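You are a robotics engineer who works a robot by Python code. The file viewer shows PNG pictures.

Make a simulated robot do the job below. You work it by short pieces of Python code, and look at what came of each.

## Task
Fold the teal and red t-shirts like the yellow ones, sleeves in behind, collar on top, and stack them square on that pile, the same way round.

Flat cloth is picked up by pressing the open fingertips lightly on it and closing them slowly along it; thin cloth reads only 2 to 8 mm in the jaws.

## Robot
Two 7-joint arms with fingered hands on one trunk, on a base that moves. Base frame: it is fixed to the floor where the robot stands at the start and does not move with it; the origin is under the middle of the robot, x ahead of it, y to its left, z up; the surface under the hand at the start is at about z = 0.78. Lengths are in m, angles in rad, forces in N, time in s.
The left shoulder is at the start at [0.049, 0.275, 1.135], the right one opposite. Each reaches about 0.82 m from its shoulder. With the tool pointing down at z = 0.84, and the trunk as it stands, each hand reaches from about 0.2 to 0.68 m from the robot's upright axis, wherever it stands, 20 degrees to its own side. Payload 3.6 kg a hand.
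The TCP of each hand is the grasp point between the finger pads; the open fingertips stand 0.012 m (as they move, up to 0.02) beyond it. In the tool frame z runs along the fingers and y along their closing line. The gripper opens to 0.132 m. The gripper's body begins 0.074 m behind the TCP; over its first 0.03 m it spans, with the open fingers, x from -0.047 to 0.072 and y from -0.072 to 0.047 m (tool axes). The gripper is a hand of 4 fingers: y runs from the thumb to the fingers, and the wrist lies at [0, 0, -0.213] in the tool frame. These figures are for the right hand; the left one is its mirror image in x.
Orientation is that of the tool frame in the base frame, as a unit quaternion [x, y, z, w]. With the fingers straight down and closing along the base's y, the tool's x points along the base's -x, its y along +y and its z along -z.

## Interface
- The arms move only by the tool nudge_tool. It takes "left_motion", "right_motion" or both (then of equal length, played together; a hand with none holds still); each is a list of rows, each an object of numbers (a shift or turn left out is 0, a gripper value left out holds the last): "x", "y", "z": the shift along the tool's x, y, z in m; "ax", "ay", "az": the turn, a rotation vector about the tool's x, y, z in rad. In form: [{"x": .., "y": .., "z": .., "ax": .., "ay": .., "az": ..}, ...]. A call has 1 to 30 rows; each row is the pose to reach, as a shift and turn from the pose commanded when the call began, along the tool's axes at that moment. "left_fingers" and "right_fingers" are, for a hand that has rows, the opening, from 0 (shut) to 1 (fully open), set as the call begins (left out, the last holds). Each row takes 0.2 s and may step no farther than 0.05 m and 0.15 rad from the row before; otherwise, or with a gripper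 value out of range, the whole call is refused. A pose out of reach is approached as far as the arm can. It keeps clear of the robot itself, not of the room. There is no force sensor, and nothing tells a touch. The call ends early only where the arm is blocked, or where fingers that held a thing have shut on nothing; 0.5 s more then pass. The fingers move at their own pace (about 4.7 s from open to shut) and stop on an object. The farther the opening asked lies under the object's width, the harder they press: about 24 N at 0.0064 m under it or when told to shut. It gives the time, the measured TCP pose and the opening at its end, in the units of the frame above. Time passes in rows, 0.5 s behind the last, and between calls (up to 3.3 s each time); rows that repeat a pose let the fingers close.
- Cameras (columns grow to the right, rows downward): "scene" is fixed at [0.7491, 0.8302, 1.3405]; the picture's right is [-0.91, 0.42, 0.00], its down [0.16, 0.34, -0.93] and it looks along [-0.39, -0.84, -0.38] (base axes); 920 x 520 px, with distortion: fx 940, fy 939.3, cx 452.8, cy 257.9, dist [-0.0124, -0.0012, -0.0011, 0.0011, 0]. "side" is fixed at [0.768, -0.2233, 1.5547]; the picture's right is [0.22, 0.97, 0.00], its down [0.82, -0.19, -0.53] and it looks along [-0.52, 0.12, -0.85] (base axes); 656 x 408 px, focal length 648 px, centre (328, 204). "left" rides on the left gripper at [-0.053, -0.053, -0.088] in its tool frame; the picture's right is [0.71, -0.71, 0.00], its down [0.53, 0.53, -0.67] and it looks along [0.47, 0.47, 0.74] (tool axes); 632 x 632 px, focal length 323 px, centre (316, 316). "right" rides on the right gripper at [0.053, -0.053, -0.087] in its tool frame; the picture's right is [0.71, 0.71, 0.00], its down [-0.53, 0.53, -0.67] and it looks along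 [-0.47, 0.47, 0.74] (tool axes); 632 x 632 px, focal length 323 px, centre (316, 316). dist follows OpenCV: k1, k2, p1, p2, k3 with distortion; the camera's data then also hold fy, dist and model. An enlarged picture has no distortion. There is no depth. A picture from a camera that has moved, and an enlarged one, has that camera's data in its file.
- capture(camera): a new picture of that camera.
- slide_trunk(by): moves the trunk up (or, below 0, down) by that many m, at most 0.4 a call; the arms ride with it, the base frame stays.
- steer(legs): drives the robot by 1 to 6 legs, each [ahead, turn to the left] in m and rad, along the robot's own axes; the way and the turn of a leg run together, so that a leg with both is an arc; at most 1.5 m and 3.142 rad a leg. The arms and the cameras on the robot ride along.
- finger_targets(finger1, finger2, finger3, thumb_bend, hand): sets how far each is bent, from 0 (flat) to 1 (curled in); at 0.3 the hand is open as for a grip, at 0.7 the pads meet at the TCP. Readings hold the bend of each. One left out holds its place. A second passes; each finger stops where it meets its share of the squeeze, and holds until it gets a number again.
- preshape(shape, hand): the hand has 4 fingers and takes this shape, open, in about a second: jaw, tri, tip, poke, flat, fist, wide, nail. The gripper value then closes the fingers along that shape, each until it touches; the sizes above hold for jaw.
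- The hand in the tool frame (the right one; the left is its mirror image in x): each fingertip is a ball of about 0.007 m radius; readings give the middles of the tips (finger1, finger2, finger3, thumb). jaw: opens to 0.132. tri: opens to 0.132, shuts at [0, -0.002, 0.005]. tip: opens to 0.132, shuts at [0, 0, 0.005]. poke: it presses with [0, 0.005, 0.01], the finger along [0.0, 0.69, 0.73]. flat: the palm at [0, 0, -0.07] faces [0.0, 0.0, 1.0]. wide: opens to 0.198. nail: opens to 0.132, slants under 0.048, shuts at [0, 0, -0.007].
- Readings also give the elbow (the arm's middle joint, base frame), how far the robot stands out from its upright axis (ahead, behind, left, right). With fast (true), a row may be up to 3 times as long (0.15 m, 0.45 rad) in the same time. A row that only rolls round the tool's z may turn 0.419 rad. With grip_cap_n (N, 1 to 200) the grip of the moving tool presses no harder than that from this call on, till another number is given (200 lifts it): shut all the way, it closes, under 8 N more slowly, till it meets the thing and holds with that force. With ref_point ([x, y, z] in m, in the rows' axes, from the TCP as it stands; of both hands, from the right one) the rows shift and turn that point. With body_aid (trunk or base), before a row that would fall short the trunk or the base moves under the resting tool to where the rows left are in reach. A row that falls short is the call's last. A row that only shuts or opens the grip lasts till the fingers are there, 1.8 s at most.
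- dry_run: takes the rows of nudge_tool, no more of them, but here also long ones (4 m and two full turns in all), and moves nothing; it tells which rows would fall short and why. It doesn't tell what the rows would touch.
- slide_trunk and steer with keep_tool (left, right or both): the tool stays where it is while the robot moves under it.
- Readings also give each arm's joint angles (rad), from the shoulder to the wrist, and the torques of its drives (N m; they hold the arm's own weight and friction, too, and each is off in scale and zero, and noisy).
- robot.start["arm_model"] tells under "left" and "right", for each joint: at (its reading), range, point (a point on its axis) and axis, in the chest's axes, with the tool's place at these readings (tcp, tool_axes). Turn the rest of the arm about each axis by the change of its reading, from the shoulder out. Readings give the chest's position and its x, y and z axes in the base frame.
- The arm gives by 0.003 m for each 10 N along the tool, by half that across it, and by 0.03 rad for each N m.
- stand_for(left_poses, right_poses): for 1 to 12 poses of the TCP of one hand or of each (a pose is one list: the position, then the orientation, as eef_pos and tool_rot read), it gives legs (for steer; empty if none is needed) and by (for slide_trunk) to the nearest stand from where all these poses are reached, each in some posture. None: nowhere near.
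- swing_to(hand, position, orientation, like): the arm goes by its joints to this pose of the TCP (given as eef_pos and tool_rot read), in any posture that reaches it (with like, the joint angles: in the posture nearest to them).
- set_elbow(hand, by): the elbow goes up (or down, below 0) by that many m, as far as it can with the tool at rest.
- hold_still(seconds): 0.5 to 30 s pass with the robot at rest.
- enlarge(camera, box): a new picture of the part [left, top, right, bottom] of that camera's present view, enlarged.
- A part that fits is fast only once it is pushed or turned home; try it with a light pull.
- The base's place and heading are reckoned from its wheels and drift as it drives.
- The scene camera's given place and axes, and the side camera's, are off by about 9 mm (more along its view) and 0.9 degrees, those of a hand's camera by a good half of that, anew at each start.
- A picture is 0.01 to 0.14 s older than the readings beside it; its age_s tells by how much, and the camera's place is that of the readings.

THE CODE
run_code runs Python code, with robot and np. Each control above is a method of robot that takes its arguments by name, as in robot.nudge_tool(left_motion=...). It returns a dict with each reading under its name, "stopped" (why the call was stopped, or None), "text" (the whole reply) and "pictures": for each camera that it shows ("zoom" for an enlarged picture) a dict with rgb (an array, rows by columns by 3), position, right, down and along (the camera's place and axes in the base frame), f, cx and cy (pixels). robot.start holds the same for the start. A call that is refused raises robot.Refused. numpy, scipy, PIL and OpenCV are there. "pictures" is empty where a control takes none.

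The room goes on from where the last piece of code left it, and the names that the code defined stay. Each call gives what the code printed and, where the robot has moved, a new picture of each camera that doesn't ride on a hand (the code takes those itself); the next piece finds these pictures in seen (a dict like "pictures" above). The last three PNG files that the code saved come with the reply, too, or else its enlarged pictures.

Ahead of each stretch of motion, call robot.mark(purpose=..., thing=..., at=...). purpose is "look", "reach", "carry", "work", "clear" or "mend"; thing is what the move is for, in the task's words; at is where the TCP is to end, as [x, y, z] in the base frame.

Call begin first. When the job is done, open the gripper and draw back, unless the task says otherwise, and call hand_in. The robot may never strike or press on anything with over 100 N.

Request:
begin()

```text
The code runs in /workdir/runs/start0.
time: 0.0
left_eef_pos: [0.4164, 0.0108, 1.1029]
left_tool_rot: [0.002, 1.0, -0.002, 0.0]
left_gripper_width: 0.132
left_shape: jaw
left_bend: [0.3, 0.3, 0.3, 0.3]
left_fingertips: [[-0.0728, 0.0003, 0.0053], [-0.0002, 0.0729, 0.0047], [0.0735, 0.0001, 0.0048], [0.0002, -0.0733, 0.005]]
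left_joint angles: [1.927, 0.531, -1.155, 1.459, -1.227, 1.773, -0.175]
left_joint torques: [14.08, 4.05, 5.9, -1.66, -0.06, 0.05, 0.08]
left_elbow: [0.341, 0.2831, 1.2491]
right_eef_pos: [0.3122, -0.3495, 1.0816]
right_tool_rot: [0.0, 1.0, 0.003, -0.001]
right_gripper_width: 0.132
right_shape: jaw
right_bend: [0.3, 0.3, 0.3, 0.3]
right_fingertips: [[0.072, 0.0, 0.0053], [-0.0001, 0.072, 0.0047], [-0.0714, 0.0, 0.0052], [0.0006, -0.0728, 0.0047]]
right_joint angles: [1.709, 1.733, -1.157, 2.225, -1.037, 1.719, 2.498]
right_joint torques: [5.37, 1.23, 4.28, -2.87, 0.0, 0.0, -0.01]
right_elbow: [0.1221, -0.5609, 1.2379]
trunk travel left (down, up): [-0.386, 0.289]
robot x, y, heading: [0.0006, 0.0012, -0.002]
stands out: [0.5, 0.26, 0.36, 0.63]
chest position: [0.01, -0.0001, 1.1091]
chest axes: [[0.999, 0.0001, -0.0448], [-0.0001, 1.0, 0.0], [0.0448, 0.0, 0.999]]
at 0 s; pictures: scene, side
```

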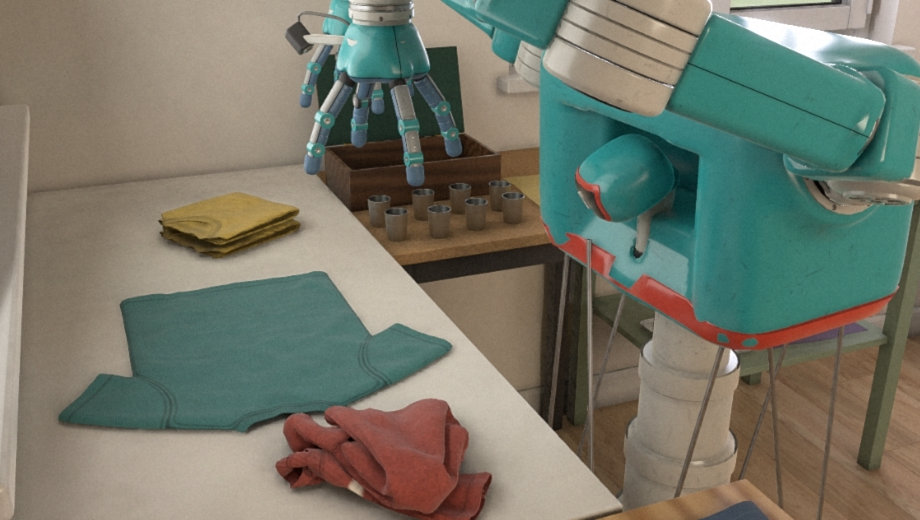

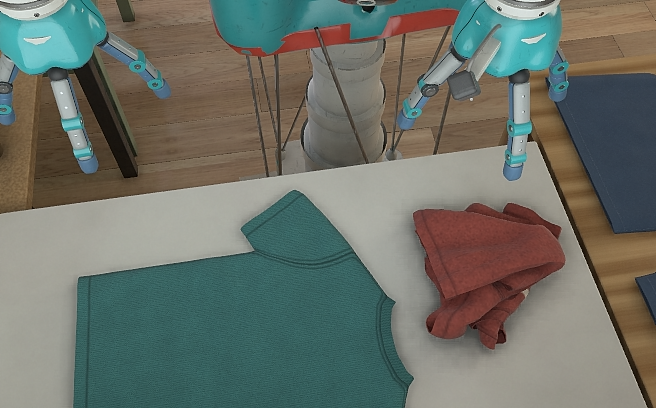

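```python
import numpy as np, json
from PIL import Image
print(robot.start.keys())
for k,v in robot.start['pictures'].items():
    print(k,{a:(b if a!='rgb' else b.shape) for a,b in v.items()})
print(robot.start['arm_model'])
L=robot.capture(camera='left'); R=robot.capture(camera='right')
for n,r in (('left',L),('right',R)):
    p=r['pictures'][n]; print({a:(b if a!='rgb' else b.shape) for a,b in p.items()})
    Image.fromarray(p['rgb']).save(n+'0.png')
z=robot.enlarge(camera='scene',box=[140,170,320,280])
Image.fromarray(z['pictures']['zoom']['rgb']).save('yz.png')
print({a:(b if a!='rgb' else b.shape) for a,b in z['pictures']['zoom'].items()})
```

```text
dict_keys(['stopped', 'text', 'time', 'left_eef_pos', 'left_tool_rot', 'left_gripper_width', 'left_shape', 'left_bend', 'left_fingertips', 'left_joint angles', 'left_joint torques', 'left_elbow', 'right_eef_pos', 'right_tool_rot', 'right_gripper_width', 'right_shape', 'right_bend', 'right_fingertips', 'right_joint angles', 'right_joint torques', 'right_elbow', 'trunk travel left (down, up)', 'robot x, y, heading', 'stands out', 'chest position', 'chest axes', 'pictures', 'arm_model'])
scene {'position': array([0.7491, 0.8302, 1.3405]), 'right': array([-0.9055,  0.4243,  0.    ]), 'down': array([ 0.1601,  0.3416, -0.9261]), 'along': array([-0.3929, -0.8386, -0.3773]), 'f': 940.0, 'cx': 452.8, 'cy': 257.9, 'fy': 939.3, 'dist': array([-0.0124, -0.0012, -0.0011,  0.0011,  0.    ]), 'model': 'radial', 'age_s': 0.091, 'rgb': (520, 920, 3)}
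right {'position': array([ 0.2585, -0.4039,  1.1694]), 'right': array([-0.7076,  0.7066,  0.0066]), 'down': array([0.5278, 0.5224, 0.6698]), 'along': array([ 0.4697,  0.4776, -0.7425]), 'f': 323.4, 'cx': 316.0, 'cy': 316.0, 'age_s': 0.025, 'rgb': (632, 632, 3)}
left {'position': array([ 0.4691, -0.0431,  1.1907]), 'right': array([-0.7097, -0.7045,  0.0026]), 'down': array([-0.5235,  0.5297,  0.6673]), 'along': array([-0.4714,  0.4723, -0.7448]), 'f': 323.4, 'cx': 316.0, 'cy': 316.0, 'age_s': 0.03, 'rgb': (632, 632, 3)}
side {'position': array([ 0.768 , -0.2233,  1.5547]), 'right': array([0.2224, 0.975 , 0.    ]), 'down': array([ 0.8244, -0.188 , -0.5338]), 'along': array([-0.5205,  0.1187, -0.8456]), 'f': 648.4, 'cx': 328.0, 'cy': 204.0, 'age_s': 0.084, 'rgb': (408, 656, 3)}
{'left': {'at': [1.92754, 0.53075, -1.15488, 1.4584, -1.22609, 1.77343, -0.17471], 'range': [[-1.15192, 2.96706], [-0.40143, 2.56563], [-2.56563, 2.56563], [0.03491, 2.51327], [-2.86234, 2.86234], [-2.00713, 2.00713], [-3.00197, 3.00197]], 'point': [[0.019, 0.2146, 0.0015], [0.0379, 0.2746, 0.0274], [0.1232, 0.2857, 0.0642], [0.324, 0.2828, 0.1549], [0.3646, 0.2005, 0.1853], [0.3953, 0.0116, 0.2267], [0.3978, 0.0114, 0.1717]], 'axis': [[0.0002, -0.9554, -0.2955], [-0.3499, -0.2769, 0.8949], [-0.9119, -0.1181, -0.3931], [0.4068, -0.132, -0.904], [-0.1567, 0.9648, -0.2114], [0.9845, 0.1696, 0.0444], [-0.0456, 0.0029, 0.999]], 'slides': [False, False, False, False, False, False, False], 'tcp': [0.405, 0.011, 0.014], 'tool_axes': [[-0.999, 0.0043, -0.0456], [0.0044, 1.0, -0.0027], [0.0456, -0.0029, -0.999]]}, 'right': {'at': [1.7078, 1.73276, -1.15715, 2.22512, -1.03603, 1.71863, 2.49809], 'range': [[-1.15192, 2.96706], [-0.40143, 2.56563], [-2.56563, 2.56563], [0.03491, 2.51327], [-2.86234, 2.86234], [-2.00713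, 2.00713], [-3.00197, 3.00197]], 'point': [[0.019, -0.2145, 0.0015], [0.0389, -0.2758, 0.0233], [0.0517, -0.3639, 0.0524], [0.106, -0.5613, 0.1338], [0.1781, -0.5053, 0.1655], [0.2929, -0.3505, 0.2003], [0.2953, -0.3502, 0.1454]], 'axis': [[-0.0002, -0.9553, 0.2956], [0.1374, -0.2928, -0.9463], [0.136, -0.9407, 0.3108], [-0.5202, 0.1992, 0.8305], [0.5862, 0.7905, 0.1776], [-0.7995, 0.5999, -0.031], [0.0433, 0.006, -0.999]], 'slides': [False, False, False, False, False, False, False], 'tcp': [0.3021, -0.3493, -0.0124], 'tool_axes': [[-0.9991, -0.0001, -0.0433], [-0.0004, 1.0, 0.006], [0.0433, 0.006, -0.999]]}}
{'position': array([ 0.4691, -0.0431,  1.1907]), 'right': array([-0.7097, -0.7045,  0.0026]), 'down': array([-0.5235,  0.5297,  0.6673]), 'along': array([-0.4714,  0.4723, -0.7448]), 'f': 323.4, 'cx': 316.0, 'cy': 316.0, 'age_s': 0.03, 'rgb': (632, 632, 3)}
{'position': array([ 0.2585, -0.4039,  1.1694]), 'right': array([-0.7076,  0.7066,  0.0066]), 'down': array([0.5278, 0.5224, 0.6698]), 'along': array([ 0.4697,  0.4776, -0.7425]), 'f': 323.4, 'cx': 316.0, 'cy': 316.0, 'age_s': 0.025, 'rgb': (632, 632, 3)}
{'position': array([0.7491, 0.8302, 1.3405]), 'right': array([-0.9055,  0.4243,  0.    ]), 'down': array([ 0.1601,  0.3416, -0.9261]), 'along': array([-0.3929, -0.8386, -0.3773]), 'f': 4412.1, 'cx': 1507.8, 'cy': 412.9, 'age_s': 0.091, 'rgb': (518, 920, 3)}
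at 0 s; pictures: left0.png, right0.png, yz.png
```

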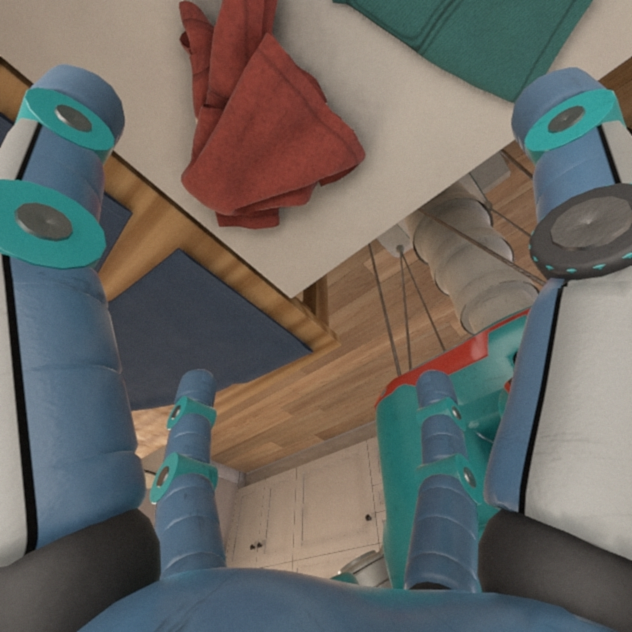

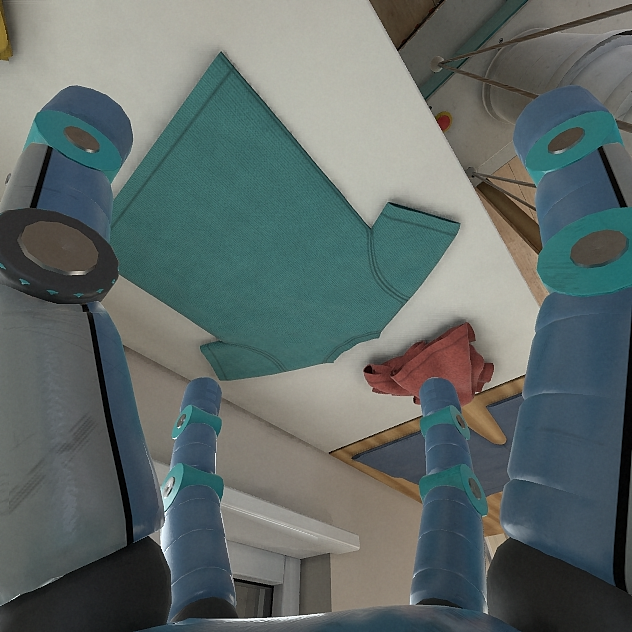

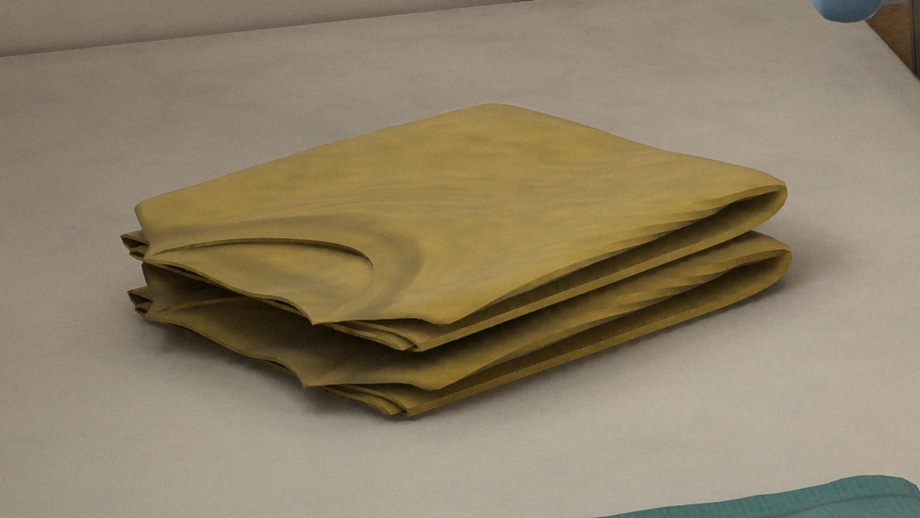

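```python
import cv2
from scipy.spatial.transform import Rotation as Rot
def ray(p,u,v):
    fx=p['f']; fy=p.get('fy',fx)
    if 'dist' in p and p['dist'] is not None:
        K=np.array([[fx,0,p['cx']],[0,fy,p['cy']],[0,0,1.]])
        x,y=cv2.undistortPoints(np.array([[[u,v]]],float),K,np.array(p['dist'],float))[0,0]
    else: x=(u-p['cx'])/fx; y=(v-p['cy'])/fy
    d=np.array(p['along'])+x*np.array(p['right'])+y*np.array(p['down'])
    return np.array(p['position']),d/np.linalg.norm(d)
def bp(p,u,v,z=0.78):
    o,d=ray(p,u,v); return o+d*(z-o[2])/d[2]
def proj(p,P):
    P=np.atleast_2d(P)-np.array(p['position'])
    zz=P@np.array(p['along']); x=P@np.array(p['right'])/zz; y=P@np.array(p['down'])/zz
    if 'dist' in p and p['dist'] is not None:
        k1,k2,p1,p2,k3=p['dist']; r2=x*x+y*y; s=1+k1*r2+k2*r2*r2+k3*r2**3
        x,y=x*s+2*p1*x*y+p2*(r2+2*x*x), y*s+p1*(r2+2*y*y)+2*p2*x*y
    uv=np.c_[p['cx']+p['f']*x,p['cy']+p.get('fy',p['f'])*y]; uv[zz<=0.01]=-1e4
    return uv
def tri(*obs):
    A=np.zeros((3,3));b=np.zeros(3);rs=[]
    for p,u,v in obs:
        o,d=ray(p,u,v);M=np.eye(3)-np.outer(d,d);A+=M;b+=M@o;rs.append((o,M))
    X=np.linalg.solve(A,b); return X.round(4),[round(float(np.linalg.norm(M@(X-o))),4) for o,M in rs]
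def ortho(p,z=0.78,xr=(0.1,0.9),yr=(-0.9,0.5),res=0.001,grid=True):
    # picture: up = +x, left = +y
    xs=np.arange(xr[1],xr[0],-res); ys=np.arange(yr[1],yr[0],-res)
    Y,X=np.meshgrid(ys,xs); P=np.c_[X.ravel(),Y.ravel(),np.full(X.size,z)]
    uv=proj(p,P).astype(np.float32)
    im=cv2.remap(np.ascontiguousarray(p['rgb']),uv[:,0].reshape(X.shape),uv[:,1].reshape(X.shape),cv2.INTER_CUBIC)
    if grid:
        ov=im.copy()
        for x in np.arange(np.ceil(xr[0]*20-1e-6)/20,xr[1],0.05):
            r=int(round((xr[1]-x)/res)); cv2.line(ov,(0,r),(im.shape[1],r),(255,255,255),1)
        for y in np.arange(np.ceil(yr[0]*20-1e-6)/20,yr[1],0.05):
            c=int(round((yr[1]-y)/res)); cv2.line(ov,(c,0),(c,im.shape[0]),(255,255,255),1)
        im=cv2.addWeighted(ov,0.25,im,0.75,0)
        for x in np.arange(np.ceil(xr[0]*20-1e-6)/20,xr[1],0.05):
            r=int(round((xr[1]-x)/res)); cv2.putText(im,'%.2f'%x,(0,r),0,0.4,(255,255,0),1)
        for y in np.arange(np.ceil(yr[0]*20-1e-6)/20,yr[1],0.05):
            c=int(round((yr[1]-y)/res)); cv2.putText(im,'%.2f'%y,(c-15,12),0,0.36,(255,255,0),1)
    return im
def save(im,n): Image.fromarray(im).save(n)
S0=robot.start['pictures']
for n in ('scene','side','right'):
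    save(ortho(S0[n],res=0.00125),'o_%s.png'%n)
sc,sd,rt,lf=S0['scene'],S0['side'],S0['right'],S0['left']
print('hem near',tri((sc,326,272),(sd,78,277),(rt,221,51)))
print('armpit near',tri((sc,371,336),(sd,254,251),(rt,371,229)))
print('sleeve near low',tri((sc,397,323),(sd,241,229),(rt,388,203),(lf,599,-10))[0],tri((sc,397,323),(sd,241,229),(rt,388,203)))
print('sleeve near top',tri((sc,453,346),(sd,296,190),(rt,460,223),(lf,514,101)))
print('table corner',tri((sc,622,511),(sd,536,141),(lf,291,298)))
```

```text
hem near (array([ 0.3414, -0.458 ,  0.7773]), [0.0194, 0.0125, 0.0104])
armpit near (array([ 0.3552, -0.2222,  0.782 ]), [0.0209, 0.0124, 0.0139])
sleeve near low [ 0.3149 -0.2354  0.7871] (array([ 0.317, -0.235,  0.786]), [0.0168, 0.0095, 0.0119])
sleeve near top (array([ 0.2721, -0.1499,  0.7835]), [0.0187, 0.0111, 0.0158, 0.0051])
table corner (array([0.2651, 0.2167, 0.7746]), [0.0166, 0.0146, 0.0042])
at 0 s; pictures: o_scene.png, o_side.png, o_right.png
```

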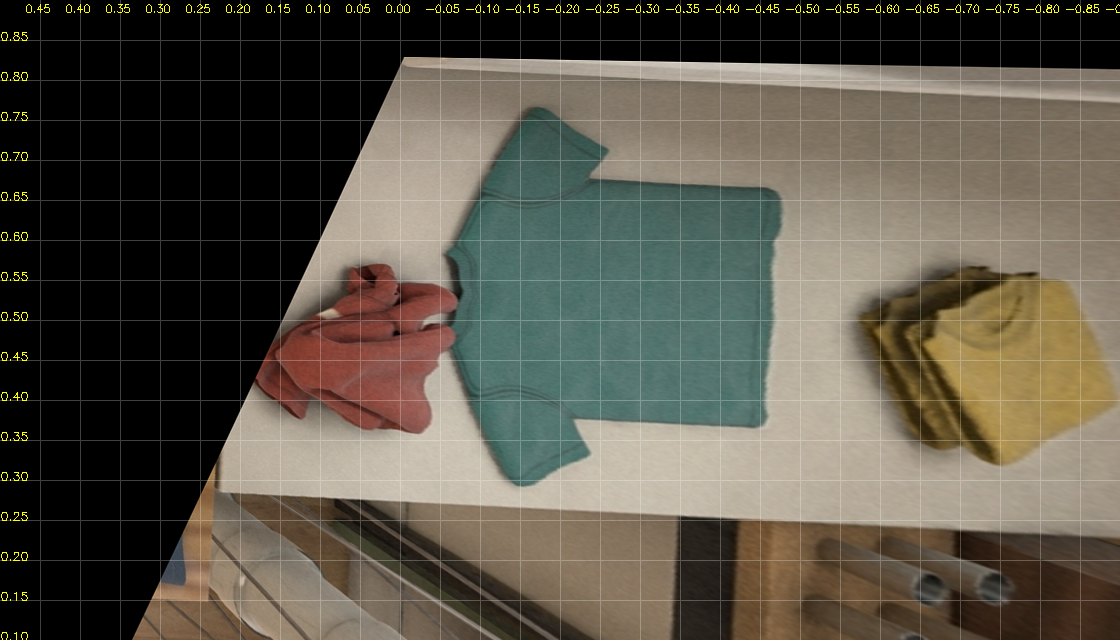

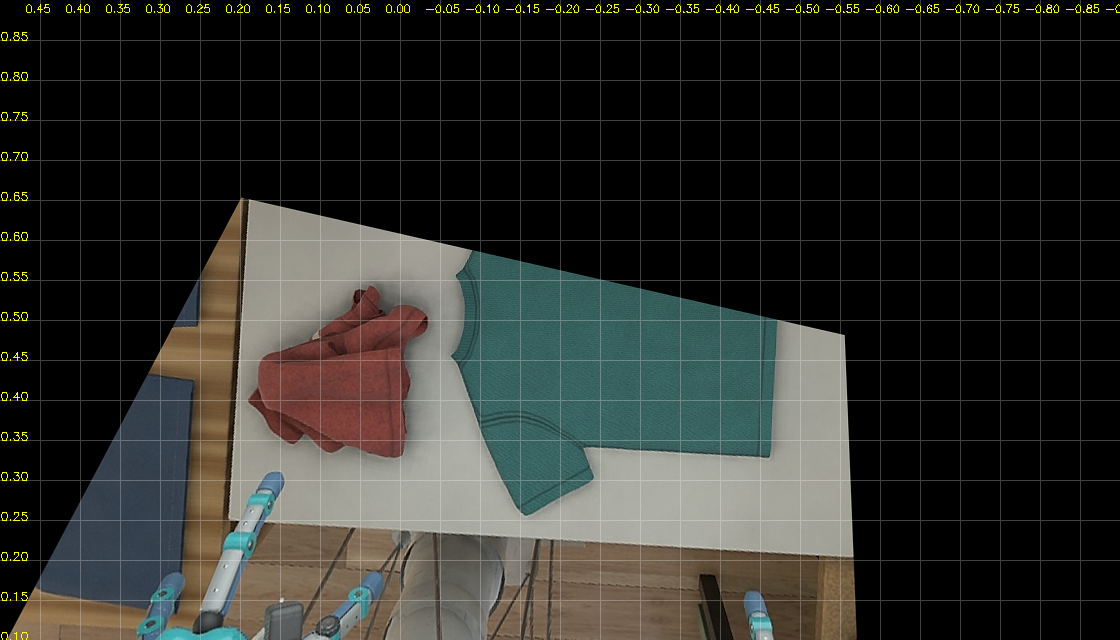

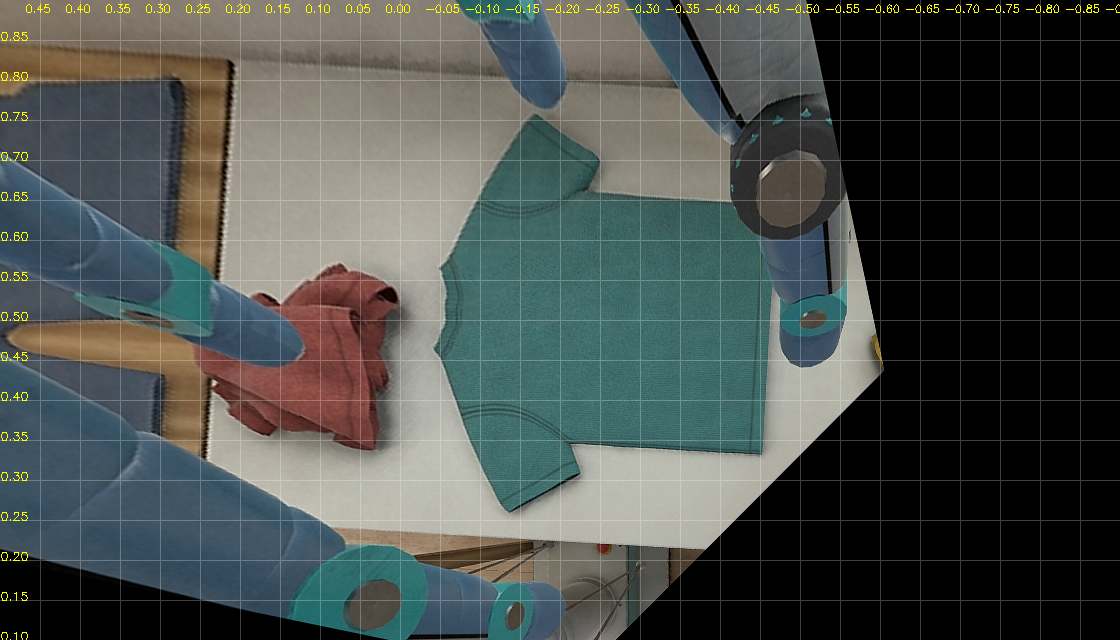

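```python
def zoom(cam,box,name=None):
    z=robot.enlarge(camera=cam,box=box)['pictures']['zoom']
    if name: save(z['rgb'],name)
    return z
z1=zoom('side',[360,170,600,370],'z1.png')
z2=zoom('scene',[200,370,520,520],'z2.png')
z3=zoom('left',[130,0,400,240],'z3.png')
```

```text
at 0 s; pictures: z1.png, z2.png, z3.png
```

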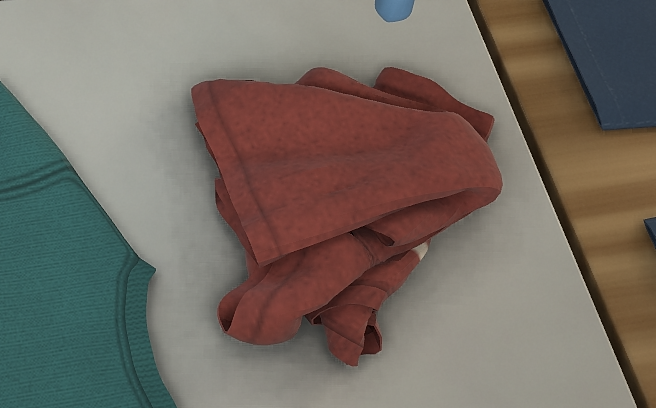

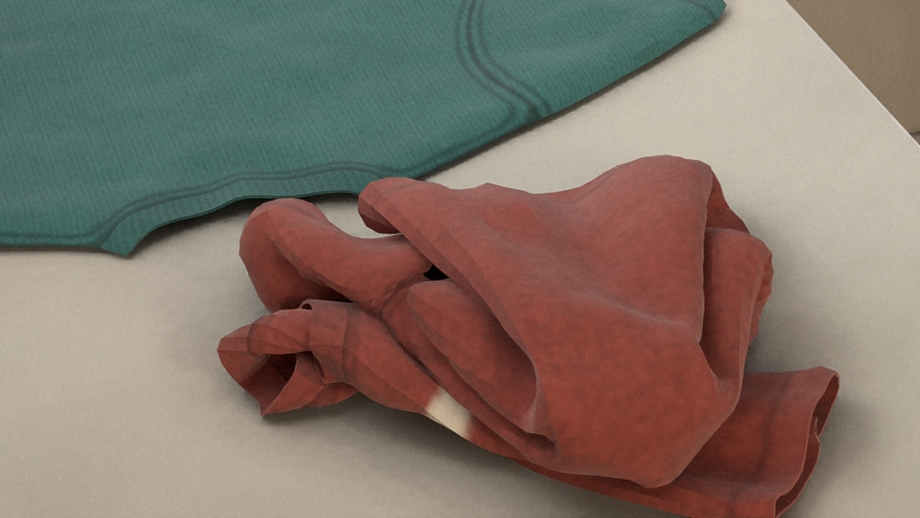

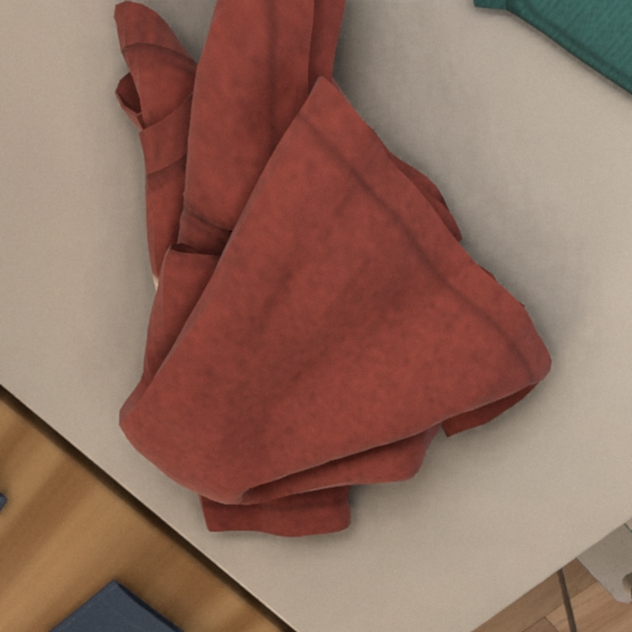

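```python
def tips(r,h):
    R=Rot.from_quat(r[h+'_tool_rot']).as_matrix(); return np.array(r[h+'_eef_pos'])+np.array(r[h+'_fingertips'])@R.T
def crop(p,box,k=4,pts=None):
    l,t,r,b=box
    im=cv2.resize(np.ascontiguousarray(p['rgb'][t:b,l:r]),None,fx=k,fy=k,interpolation=cv2.INTER_CUBIC)
    if pts is not None:
        for u,v in proj(p,pts):
            cv2.circle(im,(int((u-l+0.0)*k),int((v-t+0.0)*k)),3,(255,0,0),-1)
    return im
T=np.r_[tips(robot.start,'left'),tips(robot.start,'right')]
print(T.round(4)); print(proj(sc,T).round(1)); print(proj(sd,T).round(1))
save(crop(sc,(280,60,480,200),5,T),'a.png')
save(crop(sd,(0,60,656,200),2,T),'b.png')
z=zoom('right',[180,20,500,420],'c.png')
```

```text
[[ 0.4892  0.0108  1.0976]
 [ 0.4169  0.0837  1.0979]
 [ 0.3429  0.0112  1.0981]
 [ 0.4159 -0.0625  1.0982]
 [ 0.2402 -0.3495  1.0764]
 [ 0.3123 -0.2775  1.0773]
 [ 0.3836 -0.3495  1.0763]
 [ 0.3116 -0.4223  1.0765]]
[[333.  154.9]
 [435.1 165.4]
 [473.2 137.4]
 [378.2 128.4]
 [423.9  83. ]
 [394.5  97.7]
 [323.6  92.7]
 [356.7  77.9]]
[[520.7 169.4]
 [564.9  93.3]
 [464.9  50.1]
 [414.5 119.4]
 [ 93.3  51.6]
 [170.4  90.9]
 [ 98.7 162.4]
 [ 18.1 116.4]]
at 0 s; pictures: a.png, b.png, c.png
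```

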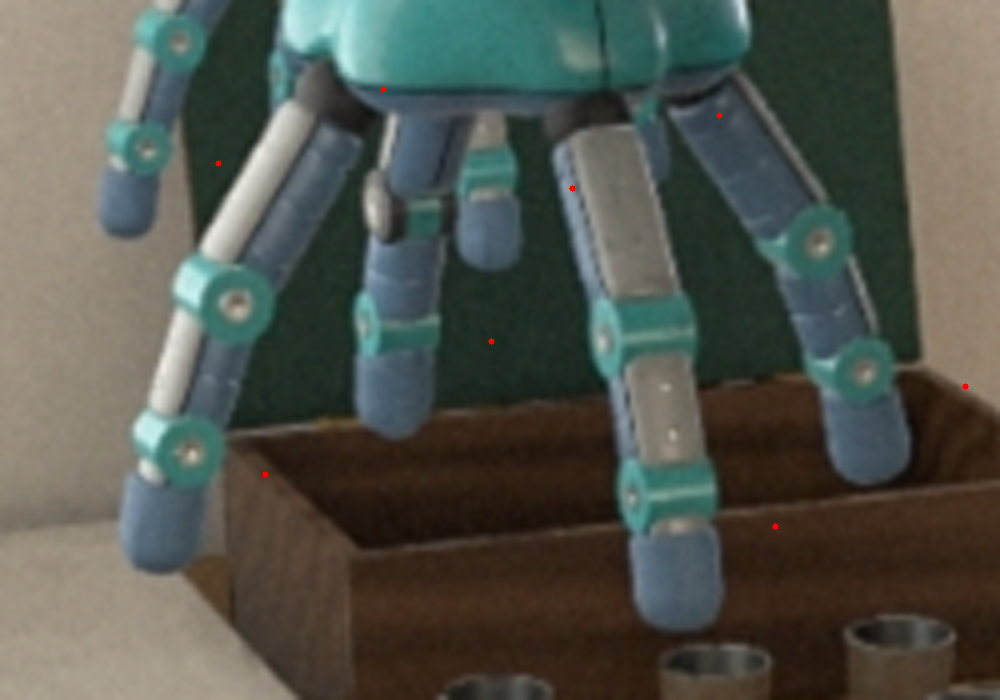

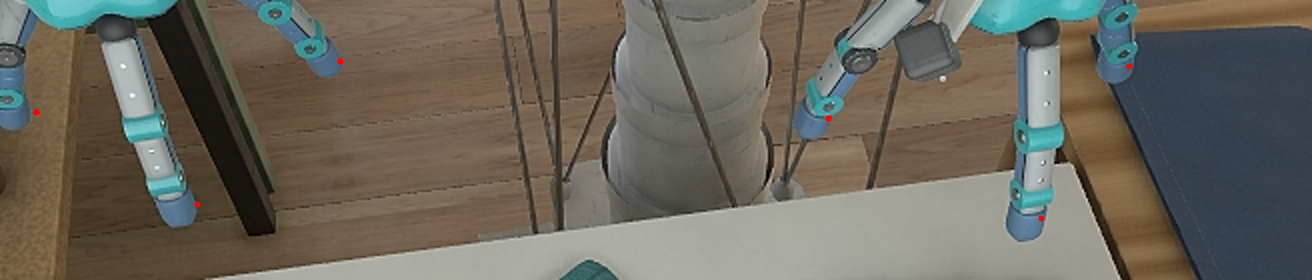

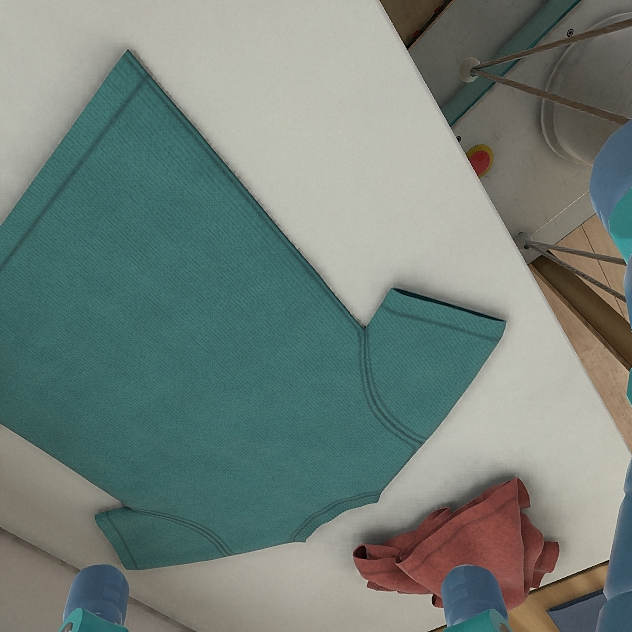

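```python
from scipy.optimize import least_squares
def corr(p,d):
    q=dict(p); B=np.array([p['right'],p['down'],p['along']]).T
    B2=B@Rot.from_rotvec(d[3:]).as_matrix()
    q['position']=np.array(p['position'])+B@d[:3]; q['right'],q['down'],q['along']=B2.T
    return q
known={'scene':[(0,312.6,166.6),(1,415.4,178),(2,453.8,149.4),(3,359,140.4),(5,377.8,108.6),(6,305.2,102.4)],
'side':[(0,512.5,172),(1,557,94),(3,405.5,122.5),(5,162.5,91.5),(6,89,165),(7,6.5,117)]}
feat={'hemN':{'scene':(326,272),'side':(78,277),'right':(221,51)},
'pitN':{'scene':(371,336),'side':(254,251),'right':(371,229)},
'slN':{'scene':(397,323),'side':(241,229),'right':(388,203)},
'stN':{'scene':(453,346),'side':(296,190),'right':(460,223),'left':(514,101)},
'nkN':{'side':(395,302),'right':(381,337),'left':(333,2)},
'nkF':{'scene':(247,432),'side':(413,379),'right':(333,362)},
'stF':{'scene':(58,419),'right':(221,380)},
'slF':{'scene':(100,374),'right':(200,346)},
'pitF':{'scene':(132,377),'right':(220,341)},
'tc':{'scene':(622,511),'side':(536,141),'left':(291,298)}}
cams=['scene','side','left','right']; fn=list(feat)
def res(x):
    C={c:corr(S0[c],x[6*i:6*i+6]) for i,c in enumerate(cams)}; r=[]
    for i,c in enumerate(cams):
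        s=1 if i<2 else .55
        r+=list(x[6*i:6*i+3]/(0.007*s))+list(x[6*i+3:6*i+6]/(0.012*s))
    zt=x[24]; r.append((zt-0.78)/0.006); off=x[25:31].reshape(2,3); r+=list(off.ravel()/0.003)
    for c in known:
        for i,u,v in known[c]: r+=list((proj(C[c],T[i]+off[i//4])[0]-(u,v))/1.2)
    for j,f in enumerate(fn):
        P=np.r_[x[31+2*j:33+2*j],zt+(0 if f=='tc' else 0.005)]
        for c,uv in feat[f].items(): r+=list((proj(C[c],P)[0]-uv)/1.2)
    return np.array(r)
x0=np.r_[np.zeros(24),0.78,np.zeros(6),np.concatenate([bp(S0[list(feat[f])[0]],*list(feat[f].values())[0])[:2] for f in fn])]
s=least_squares(res,x0); x=s.x
print(s.cost, np.abs(s.fun).max()); CAL={c:x[6*i:6*i+6] for i,c in enumerate(cams)}
for c in cams: print(c,CAL[c].round(4))
print('zt',x[24],x[25:31].round(4))
for j,f in enumerate(fn): print(f,x[31+2*j:33+2*j].round(4))
def cal(p,c): return corr(p,CAL[c])
C0={c:cal(S0[c],c) for c in cams}
save(ortho(C0['scene'],z=x[24]+.005,res=0.00125,yr=(-1.1,0.3)),'a.png')
save(ortho(C0['right'],z=x[24]+.005,res=0.00125,yr=(-1.1,0.3)),'b.png')
zy=zoom('scene',[150,180,310,270],'c.png')
```

```text
35.772370069996114 2.861207305469075
scene [ 0.0032 -0.0145 -0.0004 -0.0013  0.0151 -0.003 ]
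side [ 0.0016 -0.007   0.0038 -0.0102  0.0076  0.0016]
left [-0.0004  0.0066  0.0041 -0.0041  0.0036  0.0054]
right [-0.0035 -0.0019  0.0074  0.0021 -0.0064  0.002 ]
zt 0.7814865065928798 [ 0.0014 -0.0029  0.0007  0.0009 -0.0006 -0.0004]
hemN [ 0.3351 -0.4513]
pitN [ 0.3502 -0.2203]
slN [ 0.3121 -0.2323]
stN [ 0.2675 -0.1457]
nkN [ 0.4611 -0.0598]
nkF [ 0.5604 -0.0638]
stF [ 0.7449 -0.1775]
slF [ 0.6895 -0.2593]
pitF [ 0.6553 -0.24  ]
tc [0.2607 0.222 ]
at 0 s; pictures: a.png, b.png, c.png
```

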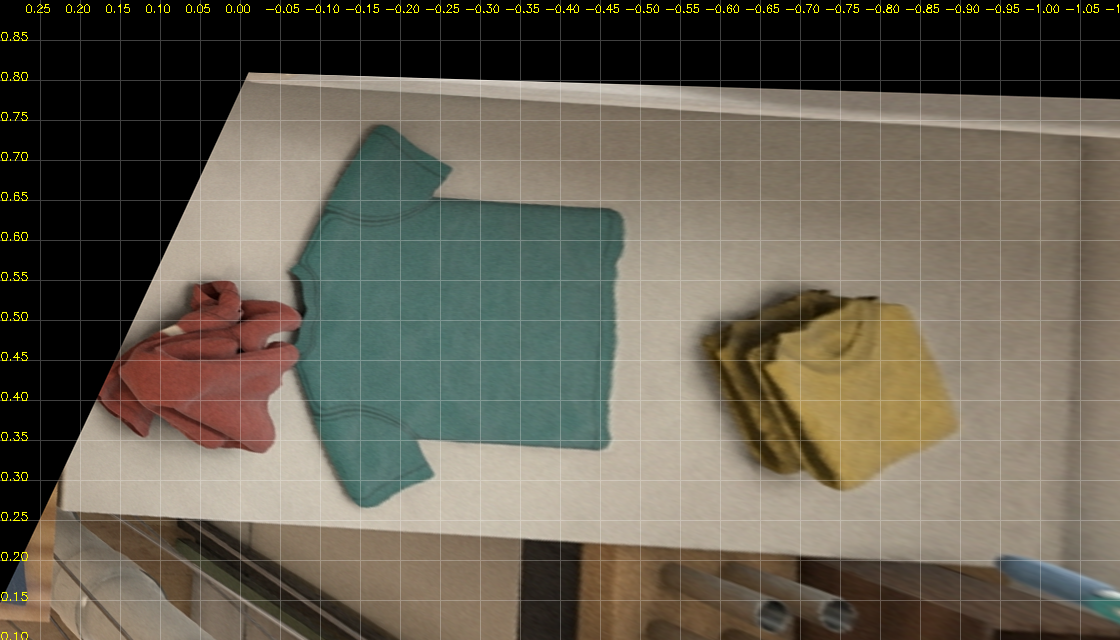

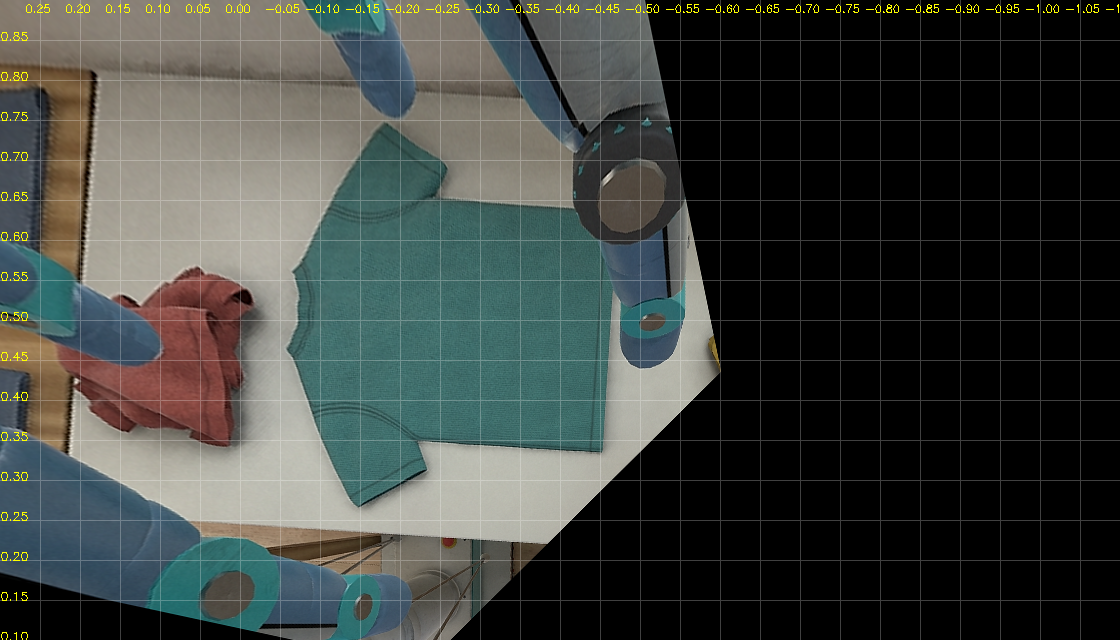

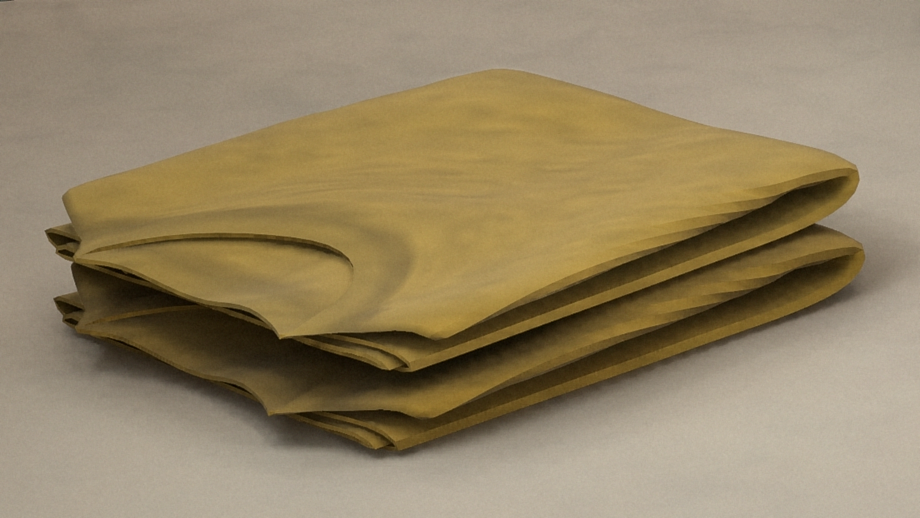

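```python
ZT=0.7815
zyc=cal(zy,'scene')
a=bp(zyc,398,448,ZT+0.002); print('bottom hem corner',a)
for z in np.arange(0.795,0.83,0.005): print(round(z,3),bp(zyc,408,369,z).round(3))
print('bottom hem far',bp(zyc,58,306,ZT+0.004),'fold bottom',bp(zyc,862,262,ZT+0.012))
for z in (0.815,0.82,0.825,0.83):
    P=np.array([bp(zyc,u,v,z) for u,v in [(64,195),(445,338),(857,170),(495,68),(76,257),(282,337)]])
    print(z,P[:,:2].round(3).tolist(), 'w',np.linalg.norm(P[0]-P[1]).round(3),np.linalg.norm(P[2]-P[3]).round(3),'l',np.linalg.norm(P[1]-P[2]).round(3),np.linalg.norm(P[0]-P[3]).round(3), np.degrees(np.arctan2(*(P[1]-P[2])[1::-1])).round(1))
save(ortho(zyc,z=0.824,xr=(0.25,0.65),yr=(-0.9,-0.5),res=0.0005),'a.png')
# sill
print('sill', [bp(C0['scene'],30,106,z).round(3) for z in (0.9,0.95,1.0,1.05,1.1)])
print('sill', [bp(C0['scene'],14,500,z).round(3) for z in (0.9,0.95,1.0,1.05,1.1)])
print('sill r', [bp(C0['right'],358,537,z).round(3) for z in (0.9,0.95,1.0,1.05,1.1)])
print('sill r', [bp(C0['right'],226,485,z).round(3) for z in (0.9,0.95,1.0,1.05,1.1)])
z=zoom('right',[100,380,420,632],'b.png')
z=zoom('scene',[300,130,700,520],'c.png')
```

```text
bottom hem corner [ 0.47097366 -0.5818134   0.7835    ]
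0.795 [ 0.46  -0.611  0.795]
0.8 [ 0.463 -0.598  0.8  ]
0.805 [ 0.466 -0.585  0.805]
0.81 [ 0.468 -0.572  0.81 ]
0.815 [ 0.471 -0.56   0.815]
0.82 [ 0.473 -0.547  0.82 ]
0.825 [ 0.476 -0.534  0.825]
bottom hem far [ 0.53762382 -0.72908768  0.7855    ] fold bottom [ 0.31687173 -0.64578299  0.7935    ]
0.815 [[0.53, -0.742], [0.456, -0.579], [0.311, -0.667], [0.386, -0.808], [0.537, -0.687], [0.497, -0.598]] w 0.18 0.16 l 0.17 0.159 31.3
0.82 [[0.532, -0.728], [0.459, -0.566], [0.315, -0.653], [0.389, -0.793], [0.539, -0.673], [0.499, -0.585]] w 0.178 0.159 l 0.168 0.158 31.3
0.825 [[0.534, -0.713], [0.461, -0.553], [0.319, -0.639], [0.392, -0.778], [0.541, -0.659], [0.501, -0.572]] w 0.176 0.157 l 0.167 0.156 31.3
0.83 [[0.536, -0.699], [0.464, -0.54], [0.323, -0.625], [0.396, -0.763], [0.542, -0.645], [0.503, -0.558]] w 0.175 0.156 l 0.165 0.155 31.3
sill [array([ 0.694, -1.293,  0.9  ]), array([ 0.7  , -1.059,  0.95 ]), array([ 0.705, -0.826,  1.   ]), array([ 0.711, -0.593,  1.05 ]), array([ 0.716, -0.359,  1.1  ])]
sill [array([0.786, 0.136, 0.9  ]), array([0.781, 0.212, 0.95 ]), array([0.777, 0.288, 1.   ]), array([0.772, 0.364, 1.05 ]), array([0.767, 0.44 , 1.1  ])]
sill r [array([0.944, 0.439, 0.9  ]), array([0.815, 0.279, 0.95 ]), array([0.685, 0.118, 1.   ]), array([ 0.555, -0.042,  1.05 ]), array([ 0.426, -0.203,  1.1  ])]
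sill r [array([ 0.891, -0.041,  0.9  ]), array([ 0.772, -0.11 ,  0.95 ]), array([ 0.652, -0.179,  1.   ]), array([ 0.533, -0.248,  1.05 ]), array([ 0.413, -0.317,  1.1  ])]
at 0 s; pictures: a.png, b.png, c.png
```

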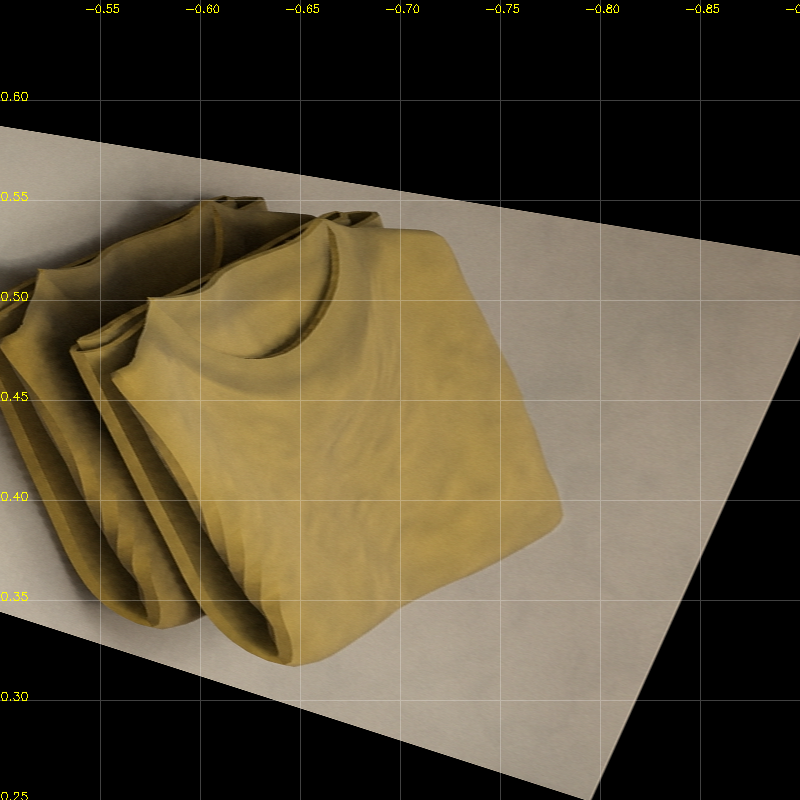

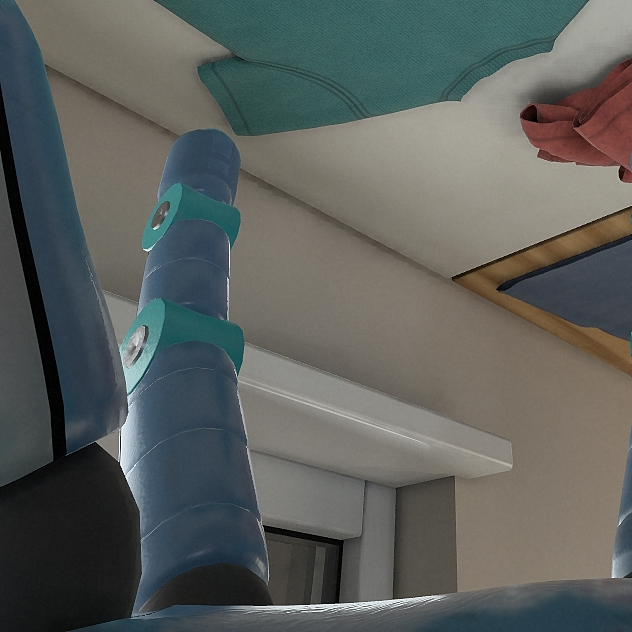

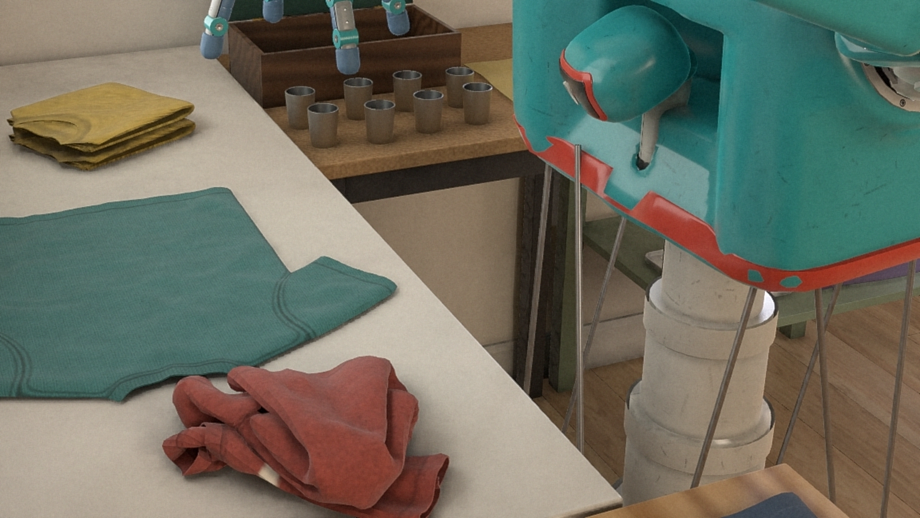

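```python
za=zoom('right',[380,0,632,252],'a.png')
zb=zoom('left',[280,130,600,450],'b.png')
zc=zoom('side',[180,0,500,200],'c.png')
def Rdown(yaw=0.,lean=0.,lean_dir=0.):
    # yaw about +z from the standard down pose; lean: fingers tip toward heading lean_dir
    R0=np.diag([-1.,1.,-1.]); R=Rot.from_euler('z',yaw).as_matrix()@R0
    ax=np.array([np.sin(lean_dir),-np.cos(lean_dir),0.])
    return Rot.from_rotvec(ax*lean).as_matrix()@R
def pose(p,R): return list(map(float,p))+list(map(float,Rot.from_matrix(R).as_quat()))
d=np.pi/2
print(robot.stand_for(left_poses=[pose([0.29,-0.19,0.79],Rdown(0)),pose([0.70,-0.21,0.79],Rdown(0))],right_poses=[pose([0.34,-0.44,0.79],Rdown(0)),pose([0.63,-0.46,0.79],Rdown(0))]))
print(robot.stand_for(left_poses=[pose([0.29,-0.19,0.79],Rdown(0)),pose([0.56,-0.21,0.79],Rdown(0))],right_poses=[pose([0.34,-0.44,0.79],Rdown(0)),pose([0.63,-0.46,0.79],Rdown(0))]))
```

```text
{'stopped': None, 'text': 'legs: None\nby: None', 'legs': None, 'by': None, 'pictures': {}}
{'stopped': None, 'text': 'legs: [[0.0, -0.983], [0.2704, 0.0], [0.0, 0.983]]\nby: 0.1', 'legs': [[0.0, -0.983], [0.2704, 0.0], [0.0, 0.983]], 'by': 0.1, 'pictures': {}}
at 0 s; pictures: scene, side, a.png, b.png, c.png
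```

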